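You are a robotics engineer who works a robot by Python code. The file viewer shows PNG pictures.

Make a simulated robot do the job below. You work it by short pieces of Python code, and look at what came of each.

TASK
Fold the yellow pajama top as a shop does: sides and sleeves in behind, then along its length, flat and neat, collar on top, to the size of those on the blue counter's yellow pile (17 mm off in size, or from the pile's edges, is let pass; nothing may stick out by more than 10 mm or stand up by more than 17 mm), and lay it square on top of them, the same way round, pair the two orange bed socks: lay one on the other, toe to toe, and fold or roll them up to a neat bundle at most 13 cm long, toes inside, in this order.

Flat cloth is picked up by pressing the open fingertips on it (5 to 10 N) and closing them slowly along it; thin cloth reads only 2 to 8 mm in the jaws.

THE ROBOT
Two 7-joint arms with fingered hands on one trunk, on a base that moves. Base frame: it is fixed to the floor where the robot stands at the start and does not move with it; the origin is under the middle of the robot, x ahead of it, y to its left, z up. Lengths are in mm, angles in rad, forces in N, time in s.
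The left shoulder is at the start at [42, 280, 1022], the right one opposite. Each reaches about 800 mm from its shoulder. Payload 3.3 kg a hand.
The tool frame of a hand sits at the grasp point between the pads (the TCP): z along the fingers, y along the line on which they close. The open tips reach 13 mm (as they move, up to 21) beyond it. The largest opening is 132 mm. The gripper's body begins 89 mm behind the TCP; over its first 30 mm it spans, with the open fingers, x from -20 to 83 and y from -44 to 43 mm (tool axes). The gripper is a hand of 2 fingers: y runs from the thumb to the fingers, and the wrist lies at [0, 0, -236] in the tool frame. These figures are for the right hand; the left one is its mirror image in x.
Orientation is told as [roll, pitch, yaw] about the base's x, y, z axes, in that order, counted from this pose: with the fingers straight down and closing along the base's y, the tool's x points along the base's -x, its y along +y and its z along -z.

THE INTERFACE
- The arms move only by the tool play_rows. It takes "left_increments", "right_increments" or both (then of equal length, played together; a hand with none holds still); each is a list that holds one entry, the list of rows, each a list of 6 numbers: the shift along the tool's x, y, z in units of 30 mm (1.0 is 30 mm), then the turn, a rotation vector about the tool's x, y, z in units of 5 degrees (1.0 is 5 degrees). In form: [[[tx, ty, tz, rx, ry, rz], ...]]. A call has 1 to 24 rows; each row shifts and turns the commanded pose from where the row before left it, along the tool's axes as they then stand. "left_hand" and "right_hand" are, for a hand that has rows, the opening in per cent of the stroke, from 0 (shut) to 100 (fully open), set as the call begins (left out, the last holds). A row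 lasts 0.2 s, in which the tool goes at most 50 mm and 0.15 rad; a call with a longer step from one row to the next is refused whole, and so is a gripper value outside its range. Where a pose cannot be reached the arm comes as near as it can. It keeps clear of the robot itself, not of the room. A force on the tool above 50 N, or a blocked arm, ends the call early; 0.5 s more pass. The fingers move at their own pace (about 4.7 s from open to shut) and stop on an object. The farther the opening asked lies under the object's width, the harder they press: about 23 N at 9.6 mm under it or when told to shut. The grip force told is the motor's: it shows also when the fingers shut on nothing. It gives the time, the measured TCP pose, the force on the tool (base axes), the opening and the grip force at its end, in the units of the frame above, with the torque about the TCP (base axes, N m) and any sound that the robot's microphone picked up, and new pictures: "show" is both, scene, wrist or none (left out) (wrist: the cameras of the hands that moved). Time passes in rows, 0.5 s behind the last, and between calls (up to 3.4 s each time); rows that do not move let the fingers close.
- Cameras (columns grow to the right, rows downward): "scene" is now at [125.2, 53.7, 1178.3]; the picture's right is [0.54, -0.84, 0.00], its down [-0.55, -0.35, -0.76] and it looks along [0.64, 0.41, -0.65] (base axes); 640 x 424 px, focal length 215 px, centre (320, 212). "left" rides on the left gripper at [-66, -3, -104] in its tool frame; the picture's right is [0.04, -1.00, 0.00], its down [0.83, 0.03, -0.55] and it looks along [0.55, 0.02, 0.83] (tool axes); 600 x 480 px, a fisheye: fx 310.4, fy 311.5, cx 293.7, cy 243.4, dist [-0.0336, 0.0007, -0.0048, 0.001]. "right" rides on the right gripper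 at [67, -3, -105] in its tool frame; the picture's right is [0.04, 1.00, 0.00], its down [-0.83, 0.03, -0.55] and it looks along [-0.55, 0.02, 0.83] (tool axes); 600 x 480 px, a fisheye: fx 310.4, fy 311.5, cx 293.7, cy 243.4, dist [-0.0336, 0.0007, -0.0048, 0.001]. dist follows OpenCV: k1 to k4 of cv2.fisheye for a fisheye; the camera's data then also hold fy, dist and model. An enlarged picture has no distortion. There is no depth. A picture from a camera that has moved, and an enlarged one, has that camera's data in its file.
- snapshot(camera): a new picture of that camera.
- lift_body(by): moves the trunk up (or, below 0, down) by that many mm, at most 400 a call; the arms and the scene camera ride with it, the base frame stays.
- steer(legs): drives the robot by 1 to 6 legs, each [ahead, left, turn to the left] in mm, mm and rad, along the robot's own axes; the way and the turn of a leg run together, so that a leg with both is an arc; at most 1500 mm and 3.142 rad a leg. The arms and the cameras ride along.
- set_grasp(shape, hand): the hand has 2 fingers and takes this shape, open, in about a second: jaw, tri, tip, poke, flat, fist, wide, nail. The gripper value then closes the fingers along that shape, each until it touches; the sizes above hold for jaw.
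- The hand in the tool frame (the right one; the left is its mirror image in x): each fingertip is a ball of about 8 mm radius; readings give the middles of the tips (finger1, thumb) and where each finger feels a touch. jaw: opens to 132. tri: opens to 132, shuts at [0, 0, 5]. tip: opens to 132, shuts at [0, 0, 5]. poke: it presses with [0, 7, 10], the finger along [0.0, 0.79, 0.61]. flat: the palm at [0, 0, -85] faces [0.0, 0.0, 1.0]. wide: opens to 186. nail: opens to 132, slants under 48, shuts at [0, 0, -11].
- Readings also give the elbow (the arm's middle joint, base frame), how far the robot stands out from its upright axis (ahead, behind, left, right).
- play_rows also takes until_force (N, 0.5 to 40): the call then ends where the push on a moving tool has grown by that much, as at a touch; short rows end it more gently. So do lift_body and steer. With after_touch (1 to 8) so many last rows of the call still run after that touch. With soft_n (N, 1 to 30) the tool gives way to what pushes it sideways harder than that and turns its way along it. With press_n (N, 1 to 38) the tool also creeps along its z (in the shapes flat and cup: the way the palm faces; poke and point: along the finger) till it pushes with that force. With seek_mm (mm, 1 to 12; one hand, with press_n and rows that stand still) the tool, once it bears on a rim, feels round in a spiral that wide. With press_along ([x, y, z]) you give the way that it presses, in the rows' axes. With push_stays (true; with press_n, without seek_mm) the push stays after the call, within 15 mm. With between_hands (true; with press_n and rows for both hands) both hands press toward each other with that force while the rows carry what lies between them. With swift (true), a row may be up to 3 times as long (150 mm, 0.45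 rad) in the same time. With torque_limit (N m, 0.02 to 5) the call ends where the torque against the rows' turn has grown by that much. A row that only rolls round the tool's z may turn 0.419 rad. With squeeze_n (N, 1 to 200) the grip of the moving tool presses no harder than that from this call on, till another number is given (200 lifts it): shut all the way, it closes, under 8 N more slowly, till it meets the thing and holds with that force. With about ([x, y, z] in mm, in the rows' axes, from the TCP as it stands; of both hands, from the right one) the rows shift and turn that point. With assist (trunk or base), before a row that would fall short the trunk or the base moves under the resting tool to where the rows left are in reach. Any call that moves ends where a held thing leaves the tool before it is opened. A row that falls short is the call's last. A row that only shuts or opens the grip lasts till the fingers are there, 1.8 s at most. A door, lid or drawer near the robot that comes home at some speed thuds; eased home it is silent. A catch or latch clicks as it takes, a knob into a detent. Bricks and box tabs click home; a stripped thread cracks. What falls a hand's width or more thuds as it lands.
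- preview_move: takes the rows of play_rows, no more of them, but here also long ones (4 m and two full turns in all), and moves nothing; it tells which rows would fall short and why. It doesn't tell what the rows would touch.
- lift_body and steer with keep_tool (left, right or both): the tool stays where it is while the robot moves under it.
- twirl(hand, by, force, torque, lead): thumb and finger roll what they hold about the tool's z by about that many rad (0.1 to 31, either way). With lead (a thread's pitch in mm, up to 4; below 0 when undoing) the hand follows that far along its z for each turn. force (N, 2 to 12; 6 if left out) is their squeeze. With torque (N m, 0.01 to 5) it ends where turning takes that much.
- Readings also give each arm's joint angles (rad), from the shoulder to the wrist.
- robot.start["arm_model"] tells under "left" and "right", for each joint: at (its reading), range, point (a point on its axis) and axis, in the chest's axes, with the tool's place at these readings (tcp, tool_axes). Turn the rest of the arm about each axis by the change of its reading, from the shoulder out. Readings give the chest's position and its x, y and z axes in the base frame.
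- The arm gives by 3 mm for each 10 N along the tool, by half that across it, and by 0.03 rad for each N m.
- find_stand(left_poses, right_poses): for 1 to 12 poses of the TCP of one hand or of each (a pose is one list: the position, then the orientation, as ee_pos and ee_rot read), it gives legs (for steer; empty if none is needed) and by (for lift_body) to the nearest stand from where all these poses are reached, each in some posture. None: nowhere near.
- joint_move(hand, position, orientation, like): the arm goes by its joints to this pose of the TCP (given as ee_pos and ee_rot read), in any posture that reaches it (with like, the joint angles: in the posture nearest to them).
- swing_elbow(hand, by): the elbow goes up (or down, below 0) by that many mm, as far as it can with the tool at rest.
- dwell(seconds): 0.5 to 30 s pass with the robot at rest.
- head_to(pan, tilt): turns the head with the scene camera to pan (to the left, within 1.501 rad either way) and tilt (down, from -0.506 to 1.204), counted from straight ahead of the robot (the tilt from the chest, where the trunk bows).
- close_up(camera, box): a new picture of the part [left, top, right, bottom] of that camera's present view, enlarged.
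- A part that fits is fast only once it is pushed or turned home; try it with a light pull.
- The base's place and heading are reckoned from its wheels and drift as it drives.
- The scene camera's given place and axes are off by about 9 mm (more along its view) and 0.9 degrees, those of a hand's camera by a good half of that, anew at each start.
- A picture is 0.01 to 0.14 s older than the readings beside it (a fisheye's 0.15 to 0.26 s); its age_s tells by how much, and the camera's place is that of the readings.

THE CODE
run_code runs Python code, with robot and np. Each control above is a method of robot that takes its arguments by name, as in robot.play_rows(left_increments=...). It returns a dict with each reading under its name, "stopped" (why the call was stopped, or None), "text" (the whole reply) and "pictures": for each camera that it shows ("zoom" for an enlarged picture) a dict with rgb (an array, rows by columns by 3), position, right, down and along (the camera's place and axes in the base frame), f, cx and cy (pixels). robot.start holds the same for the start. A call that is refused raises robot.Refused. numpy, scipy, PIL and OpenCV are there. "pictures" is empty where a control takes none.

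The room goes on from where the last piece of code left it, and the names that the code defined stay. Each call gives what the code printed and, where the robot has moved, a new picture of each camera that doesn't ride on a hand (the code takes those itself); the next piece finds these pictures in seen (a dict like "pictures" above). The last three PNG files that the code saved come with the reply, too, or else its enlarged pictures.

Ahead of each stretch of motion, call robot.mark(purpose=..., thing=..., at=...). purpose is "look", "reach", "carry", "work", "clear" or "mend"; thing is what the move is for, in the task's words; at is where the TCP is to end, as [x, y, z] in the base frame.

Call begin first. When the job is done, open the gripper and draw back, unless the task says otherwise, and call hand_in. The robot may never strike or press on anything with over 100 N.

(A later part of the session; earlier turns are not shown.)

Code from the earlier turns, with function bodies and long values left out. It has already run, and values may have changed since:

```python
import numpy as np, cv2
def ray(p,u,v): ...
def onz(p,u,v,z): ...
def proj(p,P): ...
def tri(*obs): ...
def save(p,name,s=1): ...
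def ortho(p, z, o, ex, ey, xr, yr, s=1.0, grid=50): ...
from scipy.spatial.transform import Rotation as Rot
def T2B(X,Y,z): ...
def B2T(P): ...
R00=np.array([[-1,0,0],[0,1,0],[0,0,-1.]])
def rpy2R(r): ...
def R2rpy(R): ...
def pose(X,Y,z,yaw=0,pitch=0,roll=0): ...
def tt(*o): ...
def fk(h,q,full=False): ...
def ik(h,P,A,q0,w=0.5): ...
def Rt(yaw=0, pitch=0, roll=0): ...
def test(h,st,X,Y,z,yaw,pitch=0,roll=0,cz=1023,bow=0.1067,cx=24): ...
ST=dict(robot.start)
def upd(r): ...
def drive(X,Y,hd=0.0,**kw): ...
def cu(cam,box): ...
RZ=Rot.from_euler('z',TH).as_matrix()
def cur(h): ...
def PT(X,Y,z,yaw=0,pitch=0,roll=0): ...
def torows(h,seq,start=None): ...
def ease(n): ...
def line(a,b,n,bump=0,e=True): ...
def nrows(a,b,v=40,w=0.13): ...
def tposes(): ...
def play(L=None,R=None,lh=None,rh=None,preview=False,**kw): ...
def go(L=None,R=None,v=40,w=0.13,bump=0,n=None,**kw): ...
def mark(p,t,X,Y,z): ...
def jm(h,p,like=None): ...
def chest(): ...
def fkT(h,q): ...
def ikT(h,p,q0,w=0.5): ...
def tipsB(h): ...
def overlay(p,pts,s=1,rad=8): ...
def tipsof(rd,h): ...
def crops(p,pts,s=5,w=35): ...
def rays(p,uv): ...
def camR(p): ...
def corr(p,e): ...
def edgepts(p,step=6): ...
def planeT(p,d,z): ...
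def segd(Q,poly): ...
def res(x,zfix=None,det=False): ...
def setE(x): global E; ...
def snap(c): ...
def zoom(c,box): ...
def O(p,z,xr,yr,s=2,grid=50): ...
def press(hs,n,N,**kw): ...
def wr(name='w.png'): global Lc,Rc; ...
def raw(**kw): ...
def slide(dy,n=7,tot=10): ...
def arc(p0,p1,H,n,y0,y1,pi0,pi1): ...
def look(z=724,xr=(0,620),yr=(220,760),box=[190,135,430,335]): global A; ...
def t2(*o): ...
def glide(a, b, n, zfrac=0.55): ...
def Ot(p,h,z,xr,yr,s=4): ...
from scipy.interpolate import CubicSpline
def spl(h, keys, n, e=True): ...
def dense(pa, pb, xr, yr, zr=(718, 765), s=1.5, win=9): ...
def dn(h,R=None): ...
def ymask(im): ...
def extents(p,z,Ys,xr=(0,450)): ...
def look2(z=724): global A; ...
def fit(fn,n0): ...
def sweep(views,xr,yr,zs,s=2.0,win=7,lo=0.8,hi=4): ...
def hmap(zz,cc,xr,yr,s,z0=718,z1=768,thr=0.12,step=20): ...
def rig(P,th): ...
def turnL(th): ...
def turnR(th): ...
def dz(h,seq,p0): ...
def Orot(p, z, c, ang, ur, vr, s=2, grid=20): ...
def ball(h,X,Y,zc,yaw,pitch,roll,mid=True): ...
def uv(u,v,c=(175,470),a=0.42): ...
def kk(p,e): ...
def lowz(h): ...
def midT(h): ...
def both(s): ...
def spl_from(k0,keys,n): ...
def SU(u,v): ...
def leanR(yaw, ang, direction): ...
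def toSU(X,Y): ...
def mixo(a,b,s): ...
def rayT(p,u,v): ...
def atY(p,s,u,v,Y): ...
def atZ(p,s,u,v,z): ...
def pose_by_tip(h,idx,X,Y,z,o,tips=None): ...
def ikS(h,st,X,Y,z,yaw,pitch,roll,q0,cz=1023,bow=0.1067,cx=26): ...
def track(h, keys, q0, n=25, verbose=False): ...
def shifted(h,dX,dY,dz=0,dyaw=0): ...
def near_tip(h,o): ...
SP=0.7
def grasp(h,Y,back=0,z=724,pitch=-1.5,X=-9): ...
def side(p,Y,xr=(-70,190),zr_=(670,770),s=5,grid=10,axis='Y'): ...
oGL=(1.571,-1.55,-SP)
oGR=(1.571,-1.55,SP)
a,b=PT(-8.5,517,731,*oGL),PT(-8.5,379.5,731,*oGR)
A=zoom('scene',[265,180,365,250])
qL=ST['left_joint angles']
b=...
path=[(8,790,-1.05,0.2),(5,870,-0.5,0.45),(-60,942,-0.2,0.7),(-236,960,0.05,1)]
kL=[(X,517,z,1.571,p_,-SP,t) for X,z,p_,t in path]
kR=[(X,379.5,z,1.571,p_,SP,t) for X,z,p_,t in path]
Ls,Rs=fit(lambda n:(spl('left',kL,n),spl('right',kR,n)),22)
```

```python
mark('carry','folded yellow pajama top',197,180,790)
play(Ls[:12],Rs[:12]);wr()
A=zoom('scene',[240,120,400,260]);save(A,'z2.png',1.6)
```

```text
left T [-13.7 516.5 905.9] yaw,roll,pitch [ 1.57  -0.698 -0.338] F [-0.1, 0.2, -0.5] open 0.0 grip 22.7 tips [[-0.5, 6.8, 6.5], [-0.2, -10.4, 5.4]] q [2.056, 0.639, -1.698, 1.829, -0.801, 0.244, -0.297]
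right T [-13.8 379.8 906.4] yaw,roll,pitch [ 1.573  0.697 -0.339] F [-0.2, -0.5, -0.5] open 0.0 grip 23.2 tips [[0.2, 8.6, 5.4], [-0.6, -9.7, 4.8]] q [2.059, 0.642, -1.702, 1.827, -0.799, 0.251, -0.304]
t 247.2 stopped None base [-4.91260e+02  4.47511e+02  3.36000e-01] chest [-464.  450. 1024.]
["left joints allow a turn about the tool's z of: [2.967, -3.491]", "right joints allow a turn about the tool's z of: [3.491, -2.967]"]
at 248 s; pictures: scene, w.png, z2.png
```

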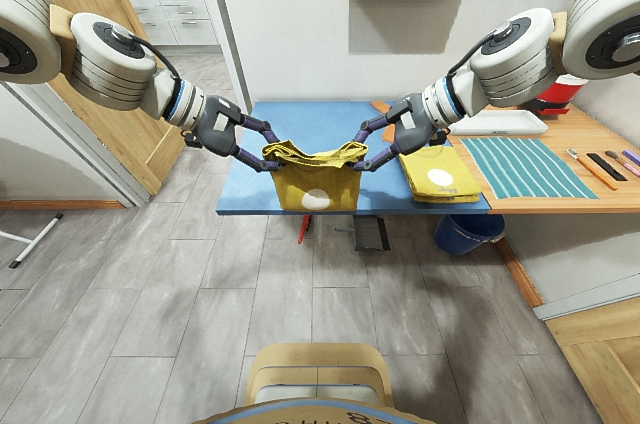

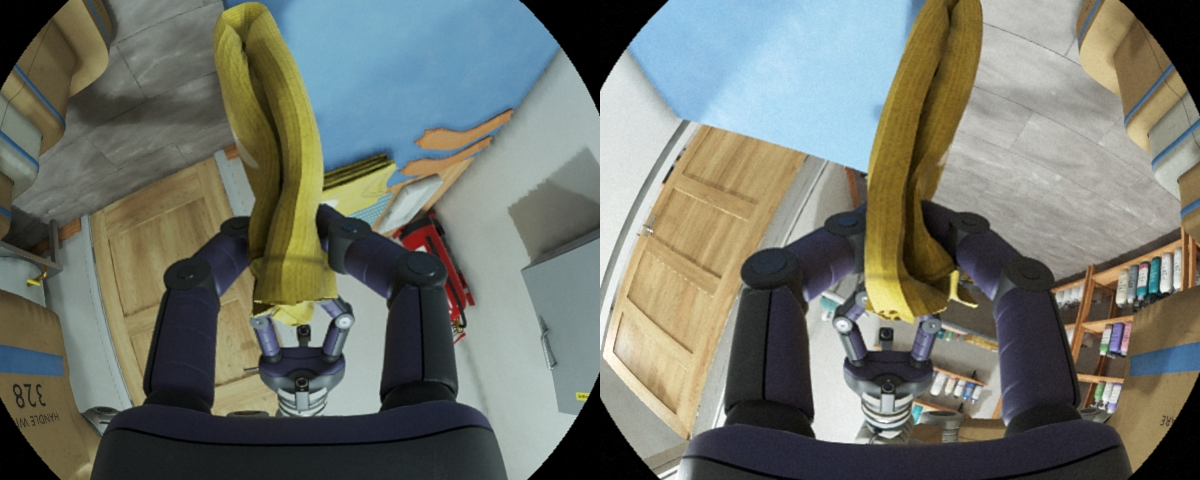

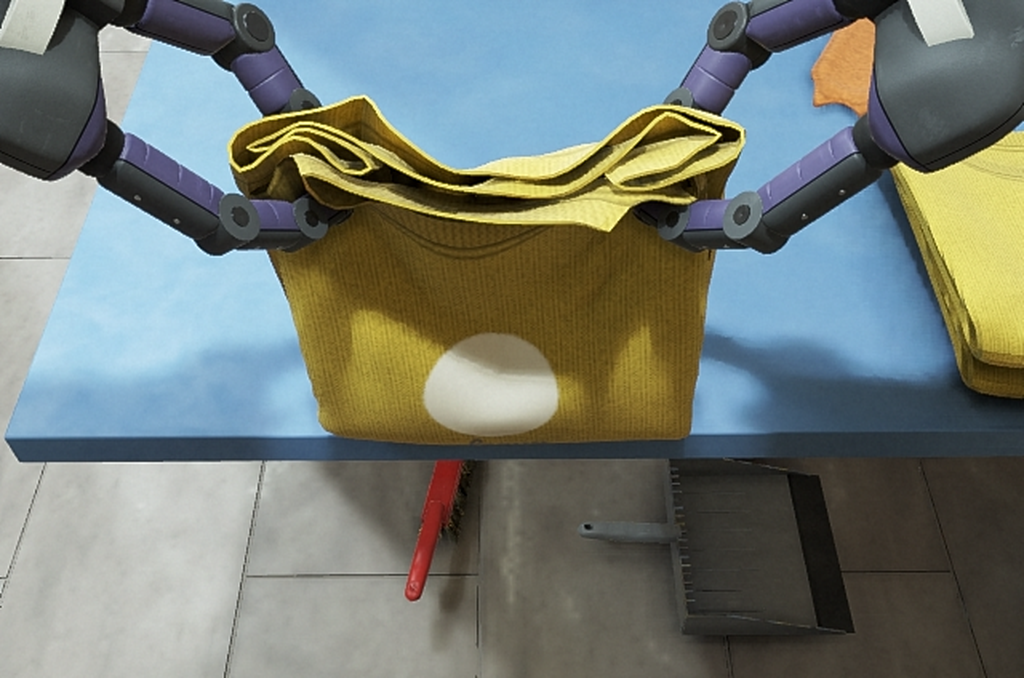

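```python
play(Ls[12:],Rs[12:])
drive(-212,109);tposes();wr()
A=zoom('scene',[220,150,420,400]);save(A,'z2.png',1.6)
```

```text
left T [-236.   517.2  958.6] yaw,roll,pitch [ 1.573 -0.697  0.049] F [0.0, 0.1, 0.0] open 0.0 grip 23.3 tips [[-0.5, 6.8, 6.5], [-0.2, -10.4, 5.4]] q [2.218, 0.801, -1.375, 2.41, -0.852, 0.517, 0.548]
right T [-235.6  379.5  958.6] yaw,roll,pitch [1.576 0.699 0.051] F [-0.3, -0.4, -0.5] open 0.0 grip 23.0 tips [[0.2, 8.6, 5.4], [-0.6, -9.7, 4.8]] q [2.215, 0.808, -1.377, 2.405, -0.852, 0.524, 0.531]
t 251.8 stopped None base [-4.91260e+02  4.47511e+02  3.36000e-01] chest [-465.  449. 1024.]
["left joints allow a turn about the tool's z of: [3.491, -2.443]", "right joints allow a turn about the tool's z of: [2.443, -3.491]"]
left T [ 42.7 186.  958.6] yaw,roll,pitch [ 1.575 -0.696  0.047] F [0.2, 0.2, -0.2] open 0.0 grip 23.3 tips [[-0.5, 6.8, 6.5], [-0.2, -10.4, 5.4]] q [2.22, 0.805, -1.374, 2.414, -0.85, 0.518, 0.552]
right T [ 43.5  48.3 958.5] yaw,roll,pitch [1.58  0.701 0.056] F [0.2, -0.5, -0.6] open 0.0 grip 23.1 tips [[0.2, 8.6, 5.4], [-0.6, -9.7, 4.8]] q [2.217, 0.806, -1.375, 2.409, -0.85, 0.524, 0.538]
t 254.4 stopped None base [-210.162  122.057    0.342] chest [-185.  117. 1024.]
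at 255 s; pictures: scene, w.png, z2.png
```

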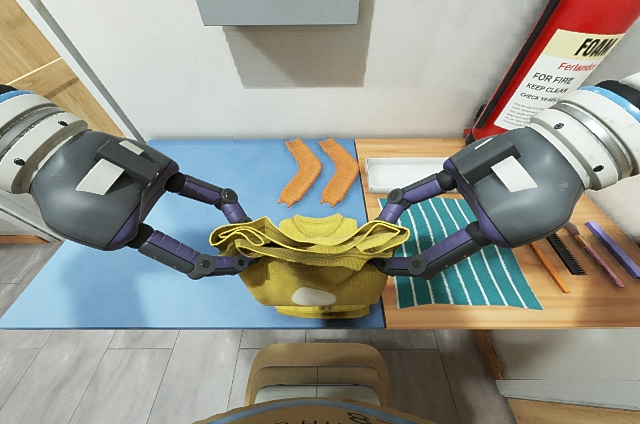

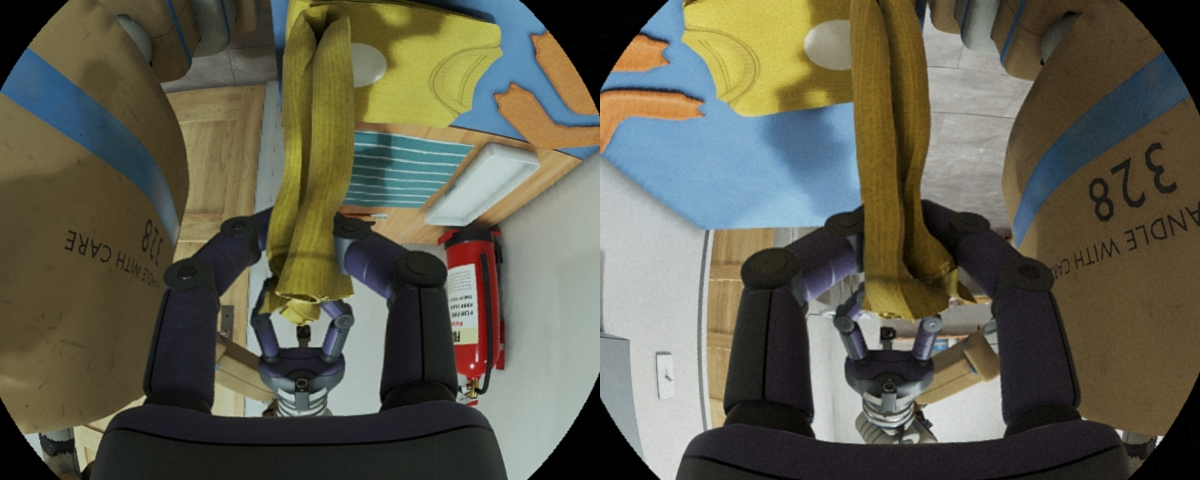

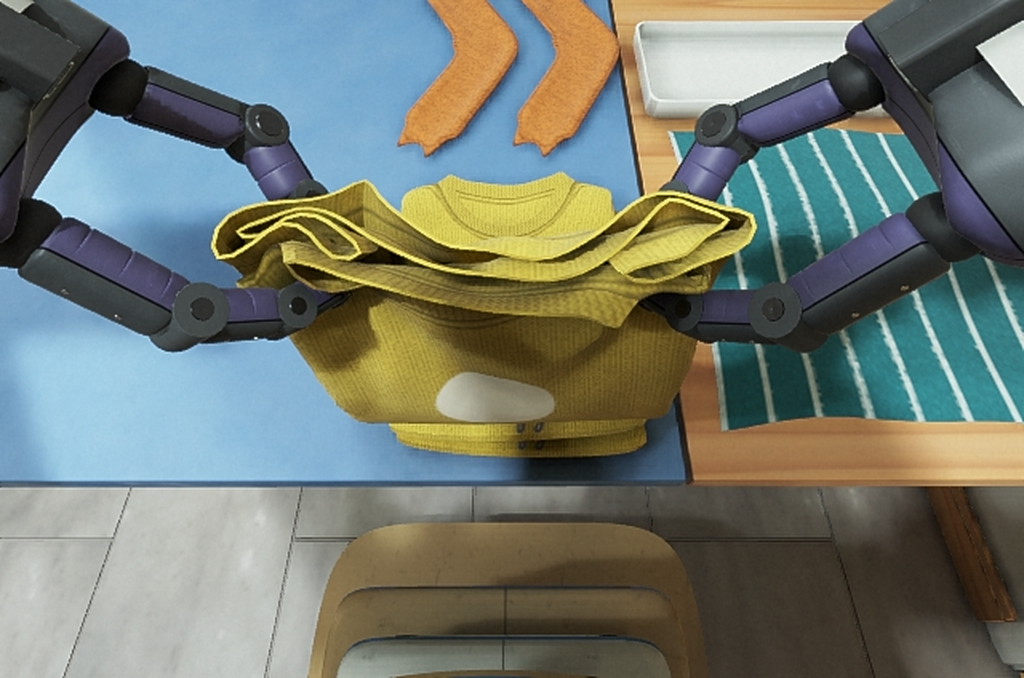

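```python
wr();A=zoom('scene',[220,150,420,400])
print(B2T(Lc['position']),B2T(Rc['position']),B2T(A['position']))
ims=[O(p,752,(0,270),(-10,230),2.2,20) for p in (Lc,A,Rc)]
save(np.hstack(ims),'o2.png')
save(np.hstack([side(Lc,208,(-20,110),(750,1000),3),side(Rc,25,(-20,110),(750,1000),3),side(A,30,(0,240),(750,1000),3,axis='X')[:,::-1]]),'o1.png')
```

```text
[  47.26686753  316.84833068 1002.73812044] [  52.70164549  -67.59108408 1001.24252297] [ -68.784834    110.29465176 1163.97252099]
at 256 s; pictures: w.png, o2.png, o1.png
```

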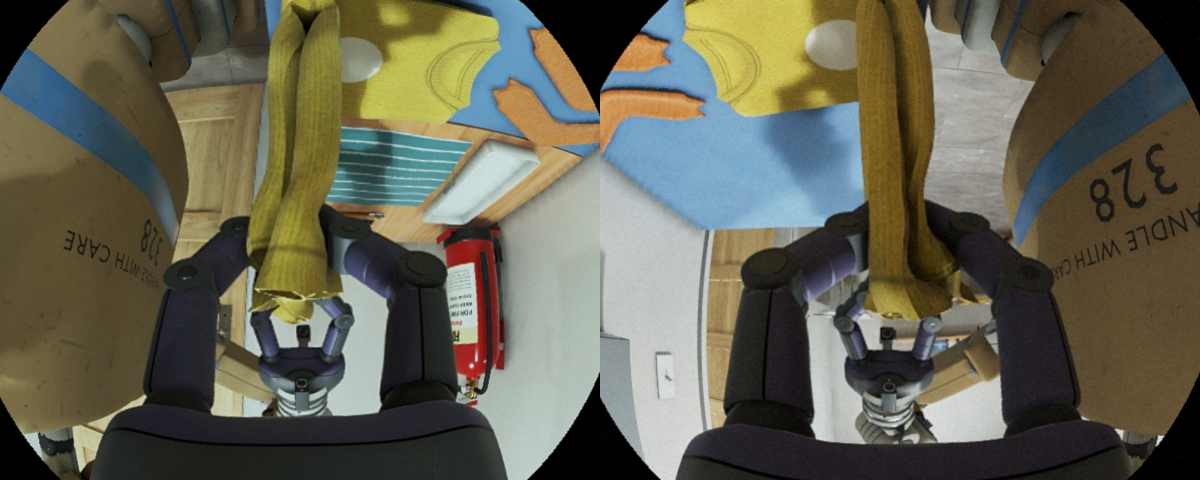

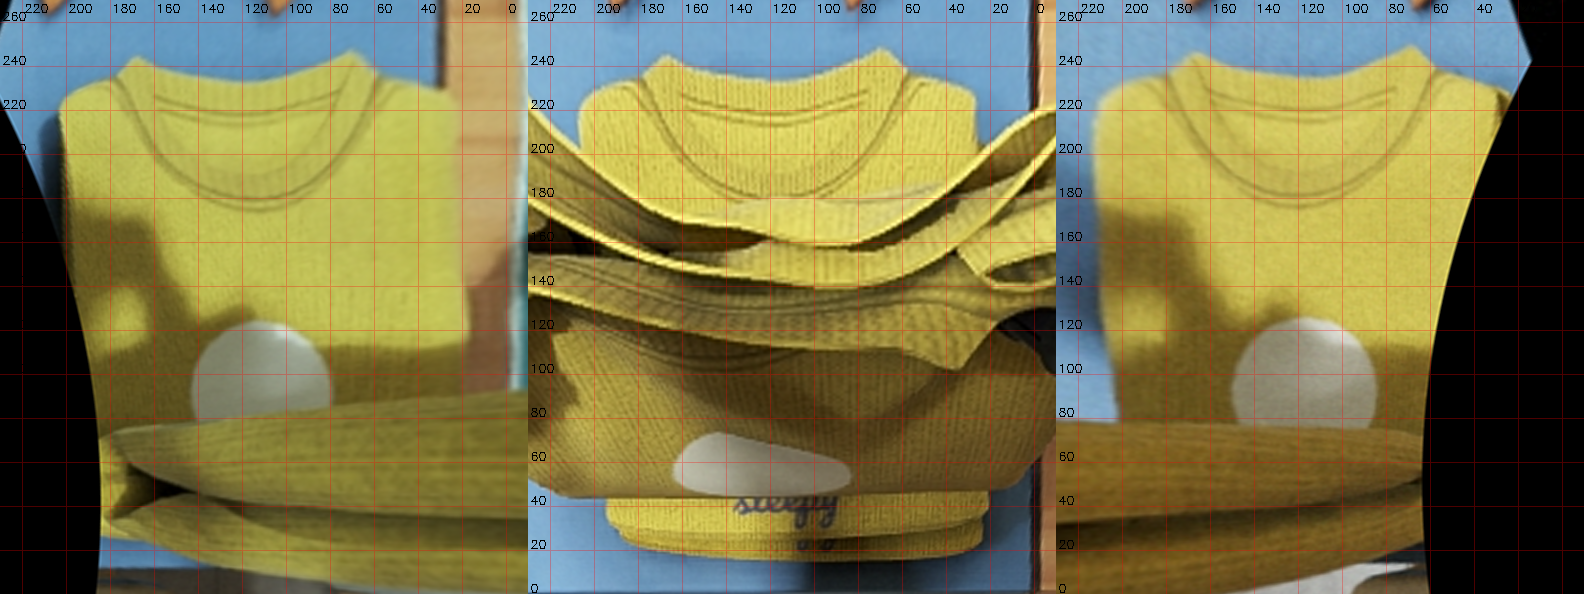

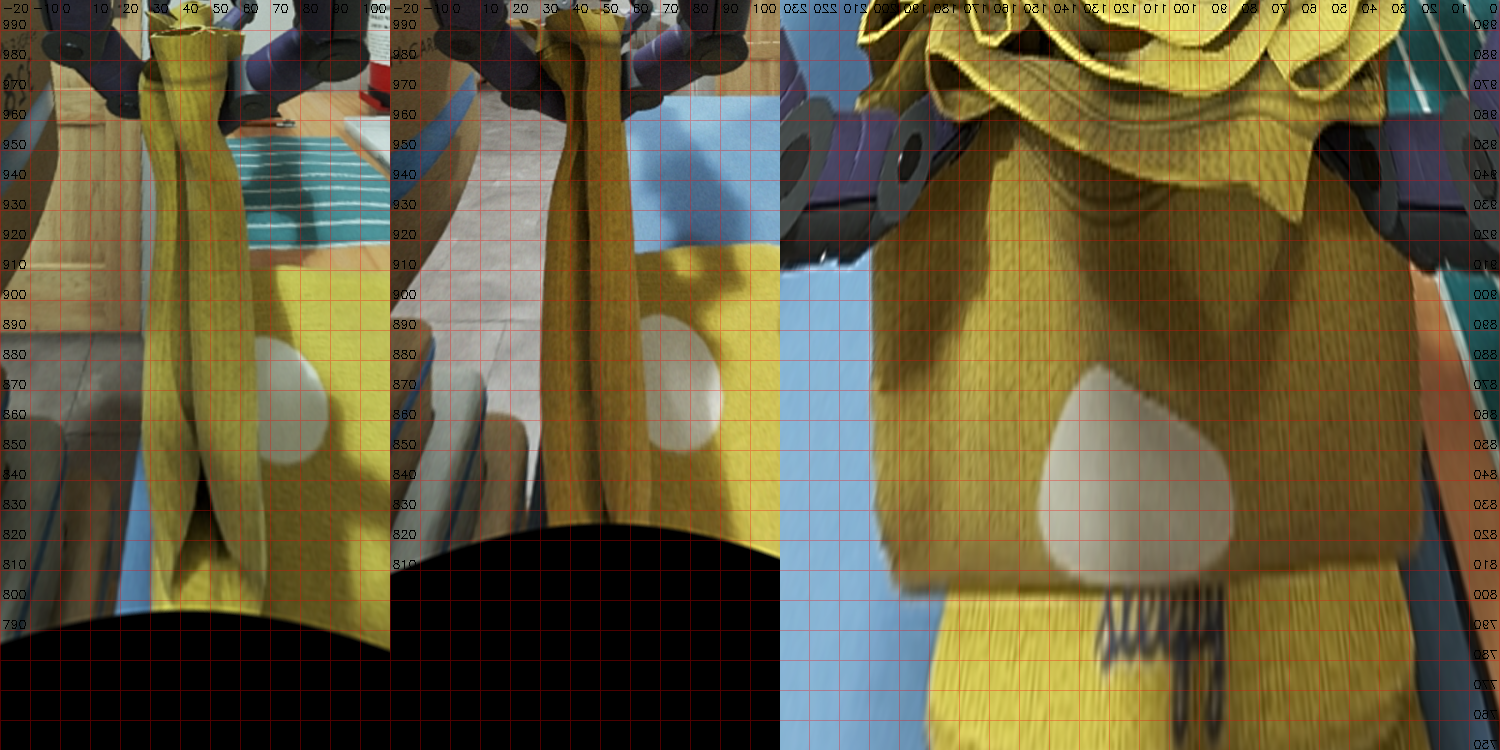

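```python
def pair(X,Y,z,pitch,psi,half=68.8,sp=SP):
    out=[]
    for sg in(1,-1):
        R=RZ@Rot.from_euler('z',psi).as_matrix()@Rt(1.571,pitch,-sg*sp)
        out.append((T2B(X-sg*half*np.sin(psi),Y+sg*half*np.cos(psi),z),R))
    return out
def pairpath(K,n,e=True):
    K=np.array(K,float);cs=CubicSpline(K[:,-1],K[:,:-1],bc_type='natural')
    ps=[pair(*cs(s)) for s in (ease(n) if e else np.arange(1,n+1)/n)]
    return [p_[0] for p_ in ps],[p_[1] for p_ in ps]
c0=(B2T(cur('left')[0])+B2T(cur('right')[0]))/2;print(c0)
K=[(*c0,0.05,0.005,0),(25,109,940,0.25,0.03,0.5),(17,105.5,913,0.35,0.04,1)]
Ls,Rs=pairpath(K,7)
r=play(Ls,Rs,preview=True)
if 'every row is in reach' in r['text']:
    play(Ls,Rs);wr()
    A=zoom('scene',[220,200,420,400]);save(A,'z2.png',1.6)
    save(np.hstack([side(Lc,198,(-40,90),(700,950),3),side(Rc,15,(-40,90),(700,950),3)]),'o1.png')
```

```text
[ 43.12288208 117.18251593 958.55      ]
every row is in reach
left fingertips at the last pose, as now bent (base frame): [[364.0, 192.0, 911.0], [380.0, 199.0, 905.0]]
right fingertips at the last pose, as now bent (base frame): [[410.0, 70.0, 912.0], [427.0, 76.0, 906.0]]
left T [ 14.8 175.  912.4] yaw,roll,pitch [ 1.616 -0.708  0.316] F [0.0, 0.2, 0.0] open 0.0 grip 23.0 tips [[-0.5, 6.8, 6.5], [-0.2, -10.4, 5.4]] q [2.016, 0.766, -1.442, 2.403, -0.778, 0.497, 0.635]
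right T [ 20.   37.8 913.2] yaw,roll,pitch [1.614 0.687 0.372] F [-0.2, -0.1, -0.9] open 0.0 grip 23.1 tips [[0.2, 8.6, 5.4], [-0.6, -9.7, 4.8]] q [2.014, 0.848, -1.457, 2.363, -0.81, 0.623, 0.482]
t 258.8 stopped None base [-210.253  118.169    0.341] chest [-187.  120. 1024.]
["left joints allow a turn about the tool's z of: [3.491, -2.269]", "right joints allow a turn about the tool's z of: [2.443, -3.491]"]
at 259 s; pictures: scene, w.png, z2.png, o1.png
```

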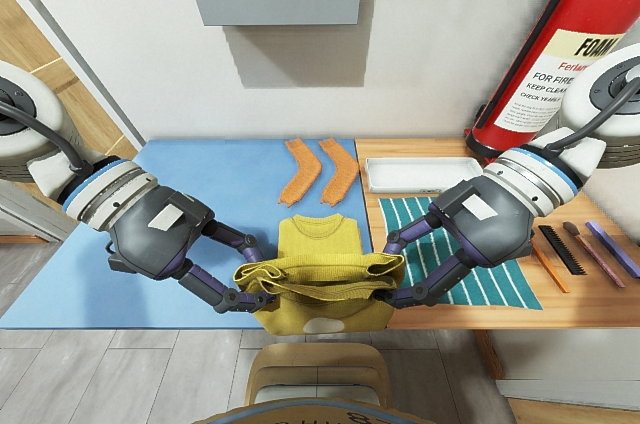

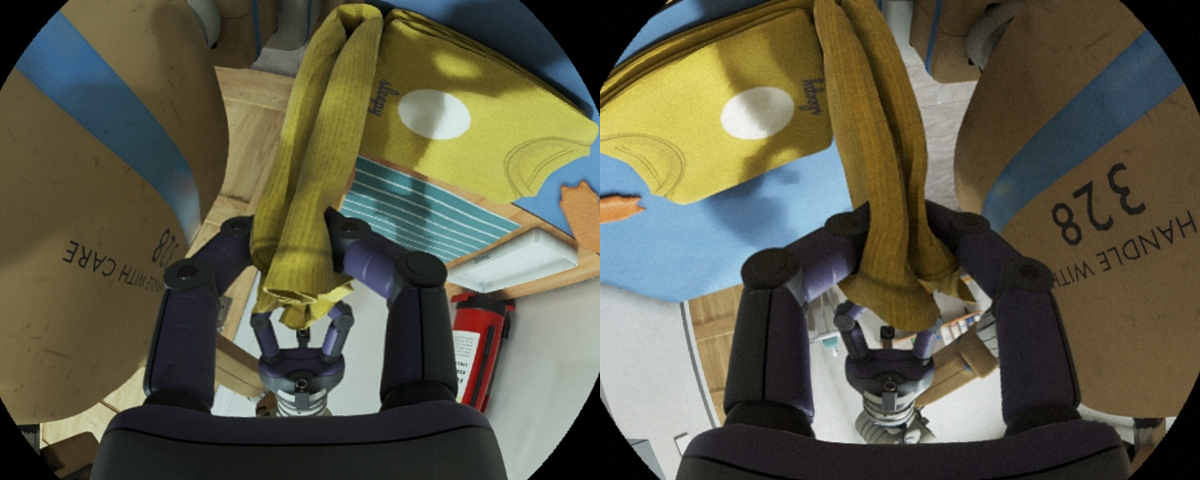

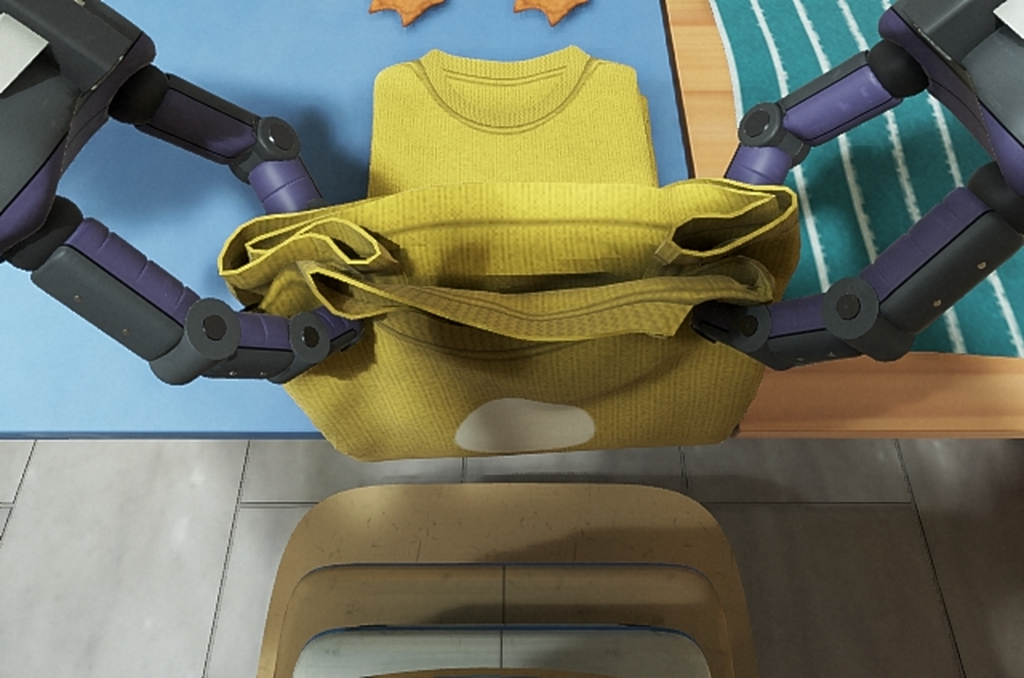

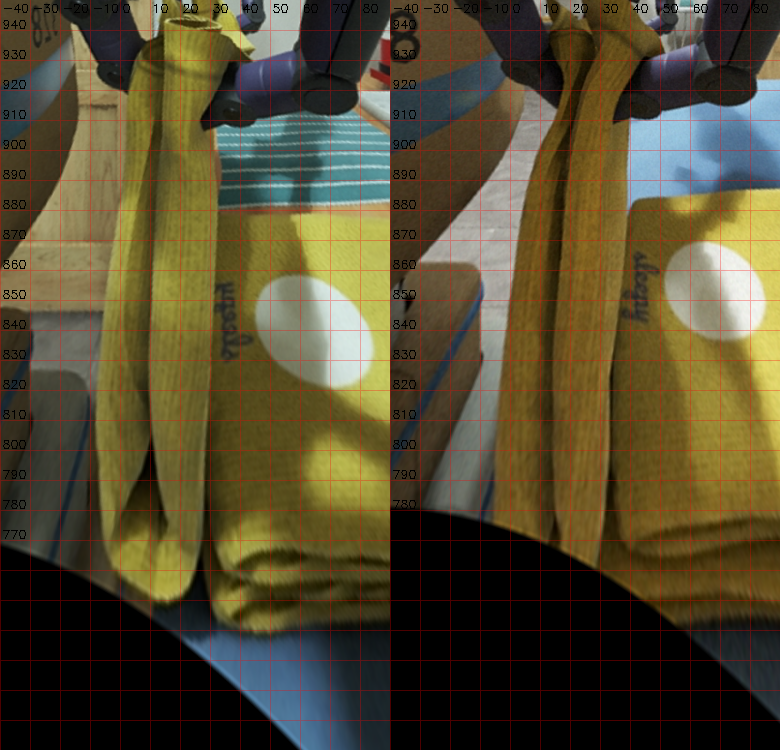

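```python
c0=(B2T(cur('left')[0])+B2T(cur('right')[0]))/2;print(c0)
K=[(*c0,0.35,0.04,0),(28,105.5,902,0.38,0.04,0.13),(78,108,888,0.52,0.04,0.38),(125,111,860,0.7,0.04,0.62),(160,113.5,822,0.86,0.04,0.85),(174,114.5,794,0.92,0.04,1)]
Ls,Rs=pairpath(K,18)
r=play(Ls,Rs,preview=True)
if 'every row is in reach' in r['text']:
    play(Ls,Rs);wr()
    A=zoom('scene',[245,200,395,335]);save(A,'z2.png',1.6)
    save(np.vstack([side(Lc,203,(-10,270),(710,850),4),side(Rc,20,(-10,270),(710,850),4)]),'o1.png')
```

```text
[ 17.4039467  106.37898119 912.8       ]
every row is in reach
left fingertips at the last pose, as now bent (base frame): [[509.0, 251.0, 796.0], [519.0, 256.0, 782.0]]
right fingertips at the last pose, as now bent (base frame): [[555.0, 130.0, 798.0], [567.0, 134.0, 783.0]]
left T [170.9 183.9 792.9] yaw,roll,pitch [ 1.601 -0.738  0.898] F [-0.4, -0.1, 0.8] open 0.0 grip 23.3 tips [[-0.5, 6.8, 6.5], [-0.2, -10.4, 5.4]] q [1.731, 0.298, -2.007, 1.101, -0.801, 1.299, -0.007]
right T [176.2  46.3 792.9] yaw,roll,pitch [1.602 0.665 0.939] F [-0.8, -0.4, -0.2] open 0.0 grip 23.0 tips [[0.0, 9.2, 6.0], [-0.6, -9.7, 4.8]] q [1.766, 0.182, -2.176, 0.941, -0.794, 1.491, -0.113]
t 263.8 stopped None base [-210.253  118.169    0.341] chest [-185.  120. 1025.]
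["left joints allow a turn about the tool's z of: [4.887, -3.665]", "right joints allow a turn about the tool's z of: [3.665, -4.712]"]
at 264 s; pictures: scene, w.png, z2.png, o1.png
```

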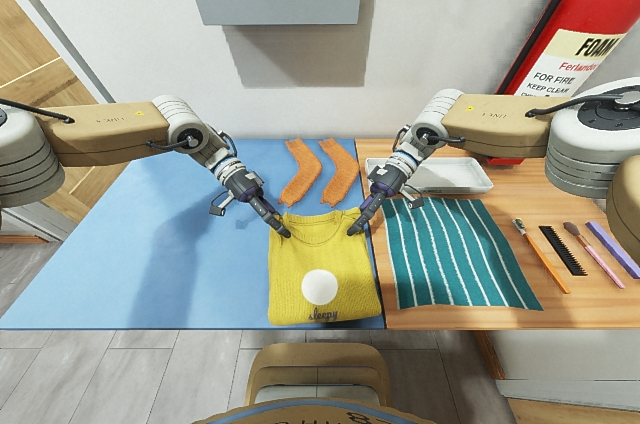

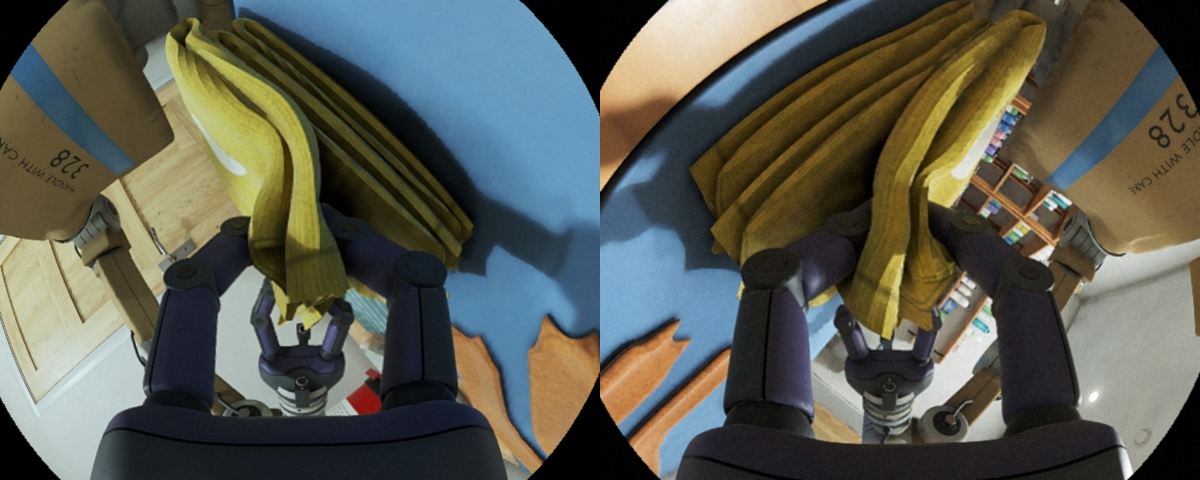

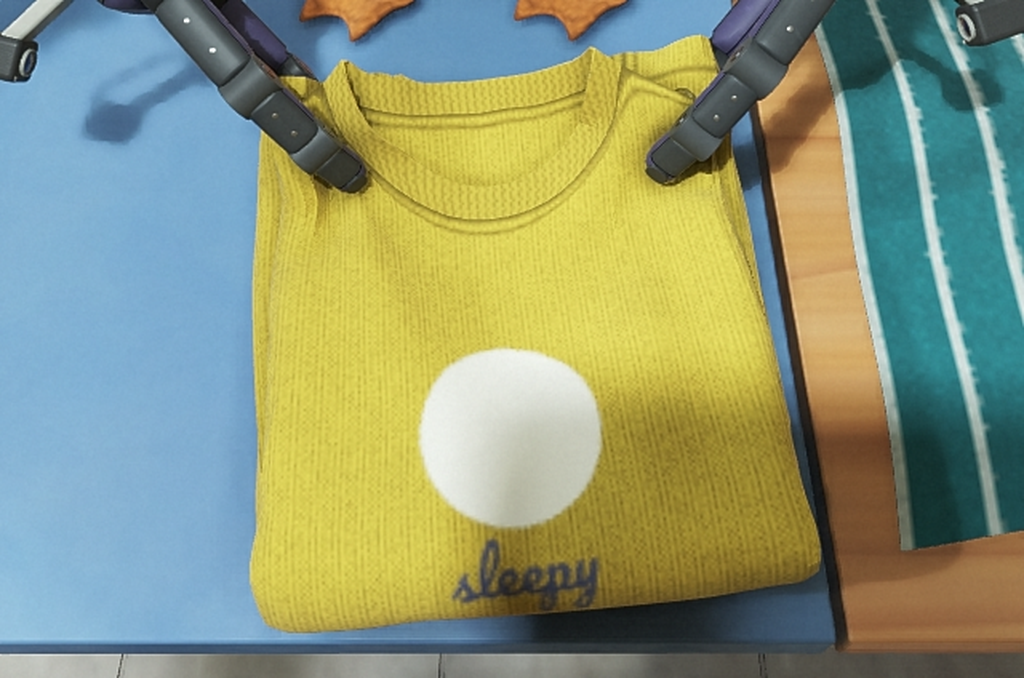

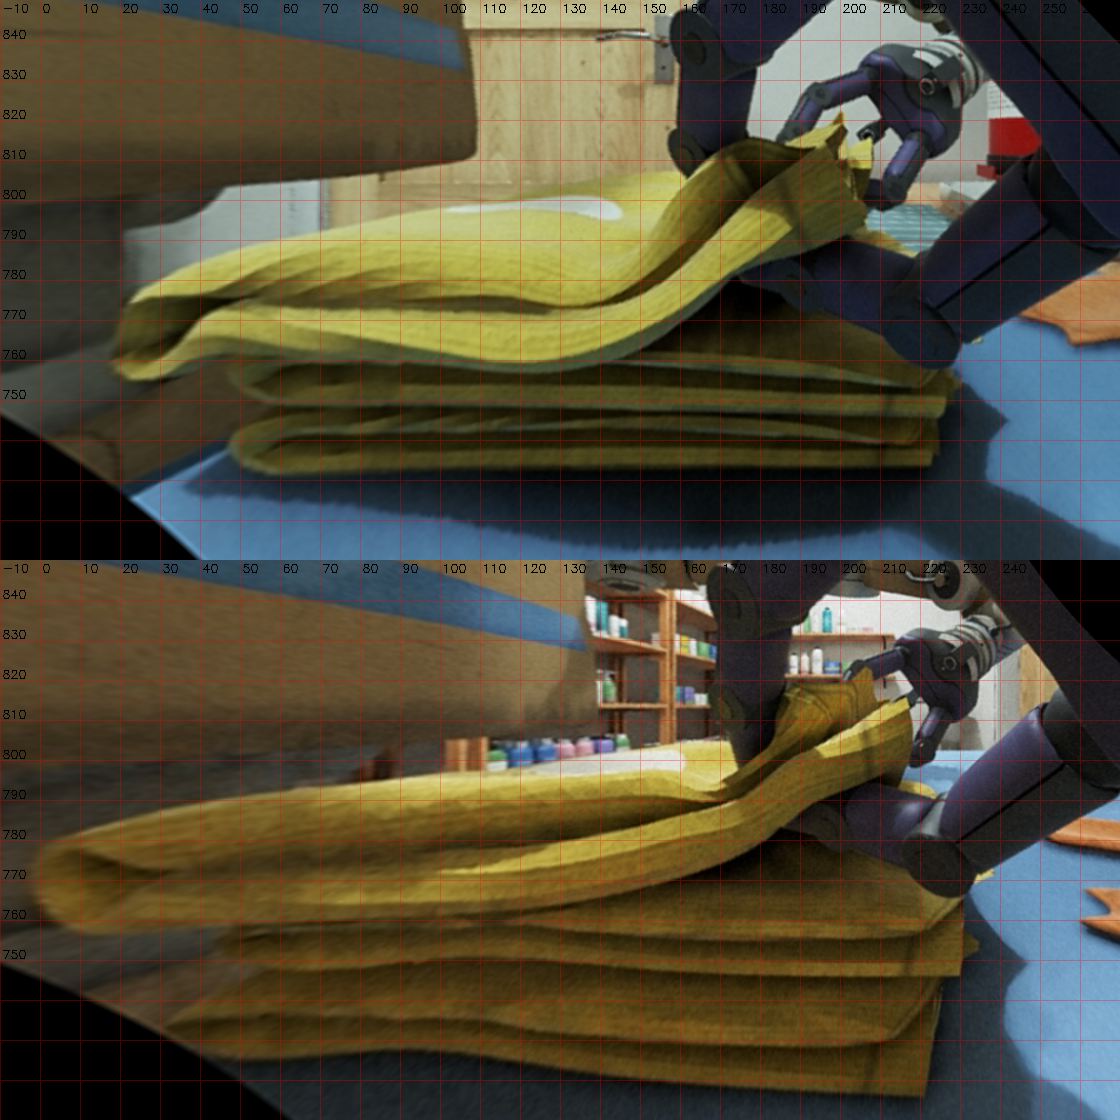

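```python
PILE=[(33,194),(26,160),(24,110),(28,55),(37,20),(120,21),(225,27),(235,57),(248,70),(233,118),(244,167),(232,180),(220,206),(120,200)]
def Op(p,z,xr=(-10,270),yr=(-20,240),s=3):
    im=O(p,z,xr,yr,s,20);pts=np.array([[(yr[1]-y)*s,(xr[1]-x)*s] for x,y in PILE],np.int32);cv2.polylines(im,[pts],True,(0,0,255),1);return im
save(np.hstack([Op(A,768),Op(A,790)]),'o2.png')
```

```text
at 264 s; pictures: o2.png
```

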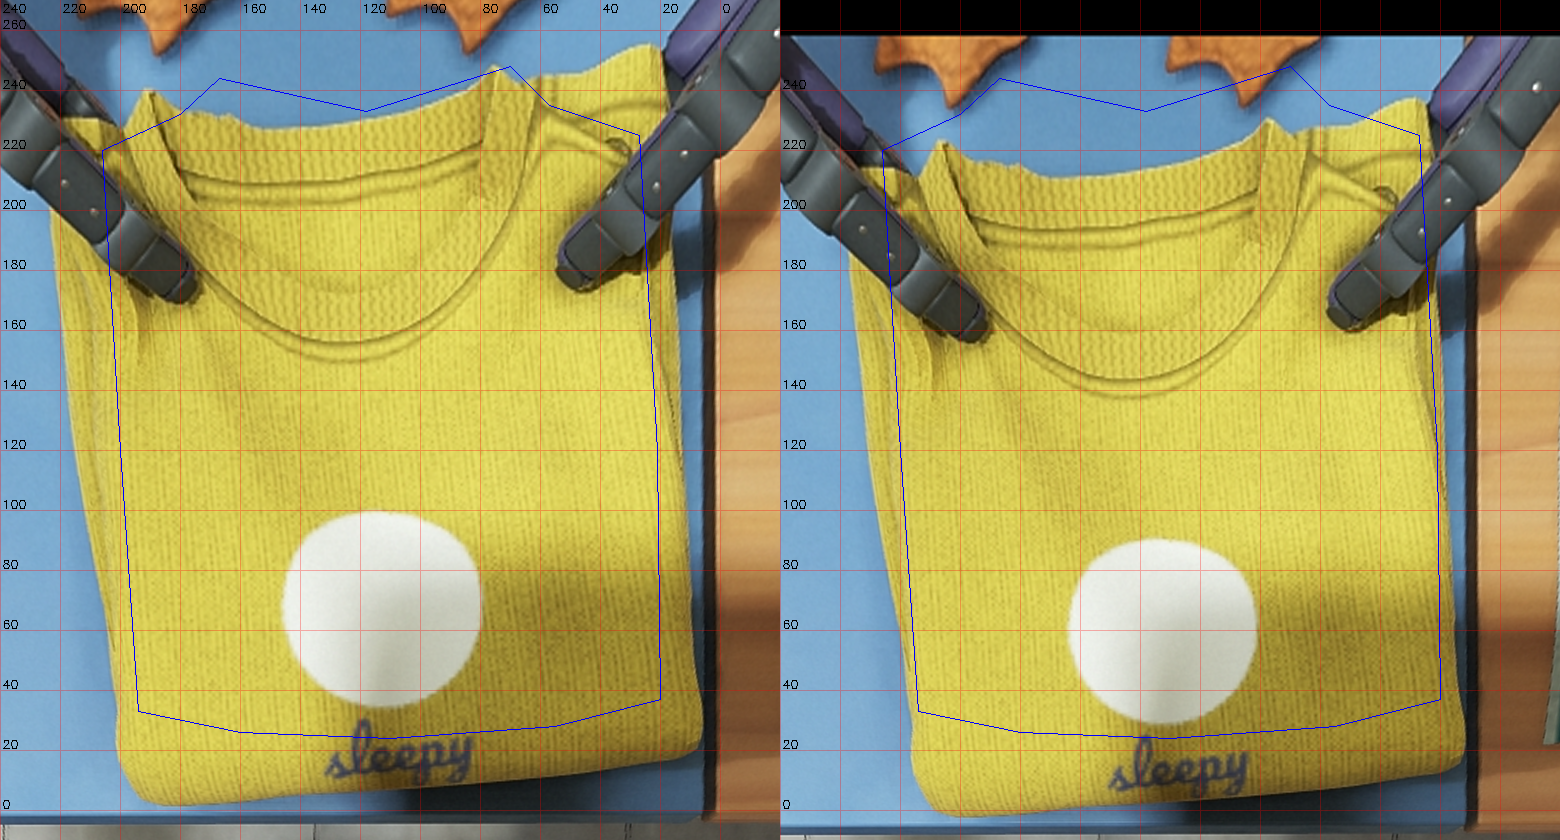

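```python
a=shifted('left',16,-5,-1,-0.04);b=shifted('right',7,-5,-1,-0.04)
Ls,Rs=line(cur('left'),a,5),line(cur('right'),b,5)
r=play(Ls,Rs,preview=True)
if 'every row is in reach' in r['text']:
    play(Ls,Rs);wr()
    A=zoom('scene',[245,195,395,335]);
    save(np.vstack([side(Lc,203,(-10,270),(710,850),4),side(Rc,20,(-10,270),(710,850),4)]),'o1.png')
    save(np.hstack([Op(A,768),Op(A,790)]),'o2.png')
```

```text
every row is in reach
left fingertips at the last pose, as now bent (base frame): [[525.0, 252.0, 795.0], [536.0, 257.0, 781.0]]
right fingertips at the last pose, as now bent (base frame): [[563.0, 129.0, 796.0], [575.0, 132.0, 782.0]]
left T [186.7 179.  792.1] yaw,roll,pitch [ 1.568 -0.704  0.927] F [0.1, -0.1, 0.6] open 0.0 grip 23.4 tips [[-0.5, 6.8, 6.5], [-0.2, -10.4, 5.4]] q [1.738, 0.166, -2.149, 0.899, -0.717, 1.478, -0.01]
right T [182.4  41.1 792.5] yaw,roll,pitch [1.576 0.694 0.927] F [-0.8, 0.1, -0.2] open 0.0 grip 23.3 tips [[0.0, 9.2, 6.0], [-0.6, -9.7, 4.8]] q [1.758, 0.202, -2.166, 0.93, -0.799, 1.485, -0.106]
t 265.6 stopped None base [-210.253  118.169    0.341] chest [-185.  120. 1025.]
["left joints allow a turn about the tool's z of: [4.712, -3.665]", "right joints allow a turn about the tool's z of: [3.665, -4.887]"]
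at 266 s; pictures: scene, w.png, o1.png, o2.png
```

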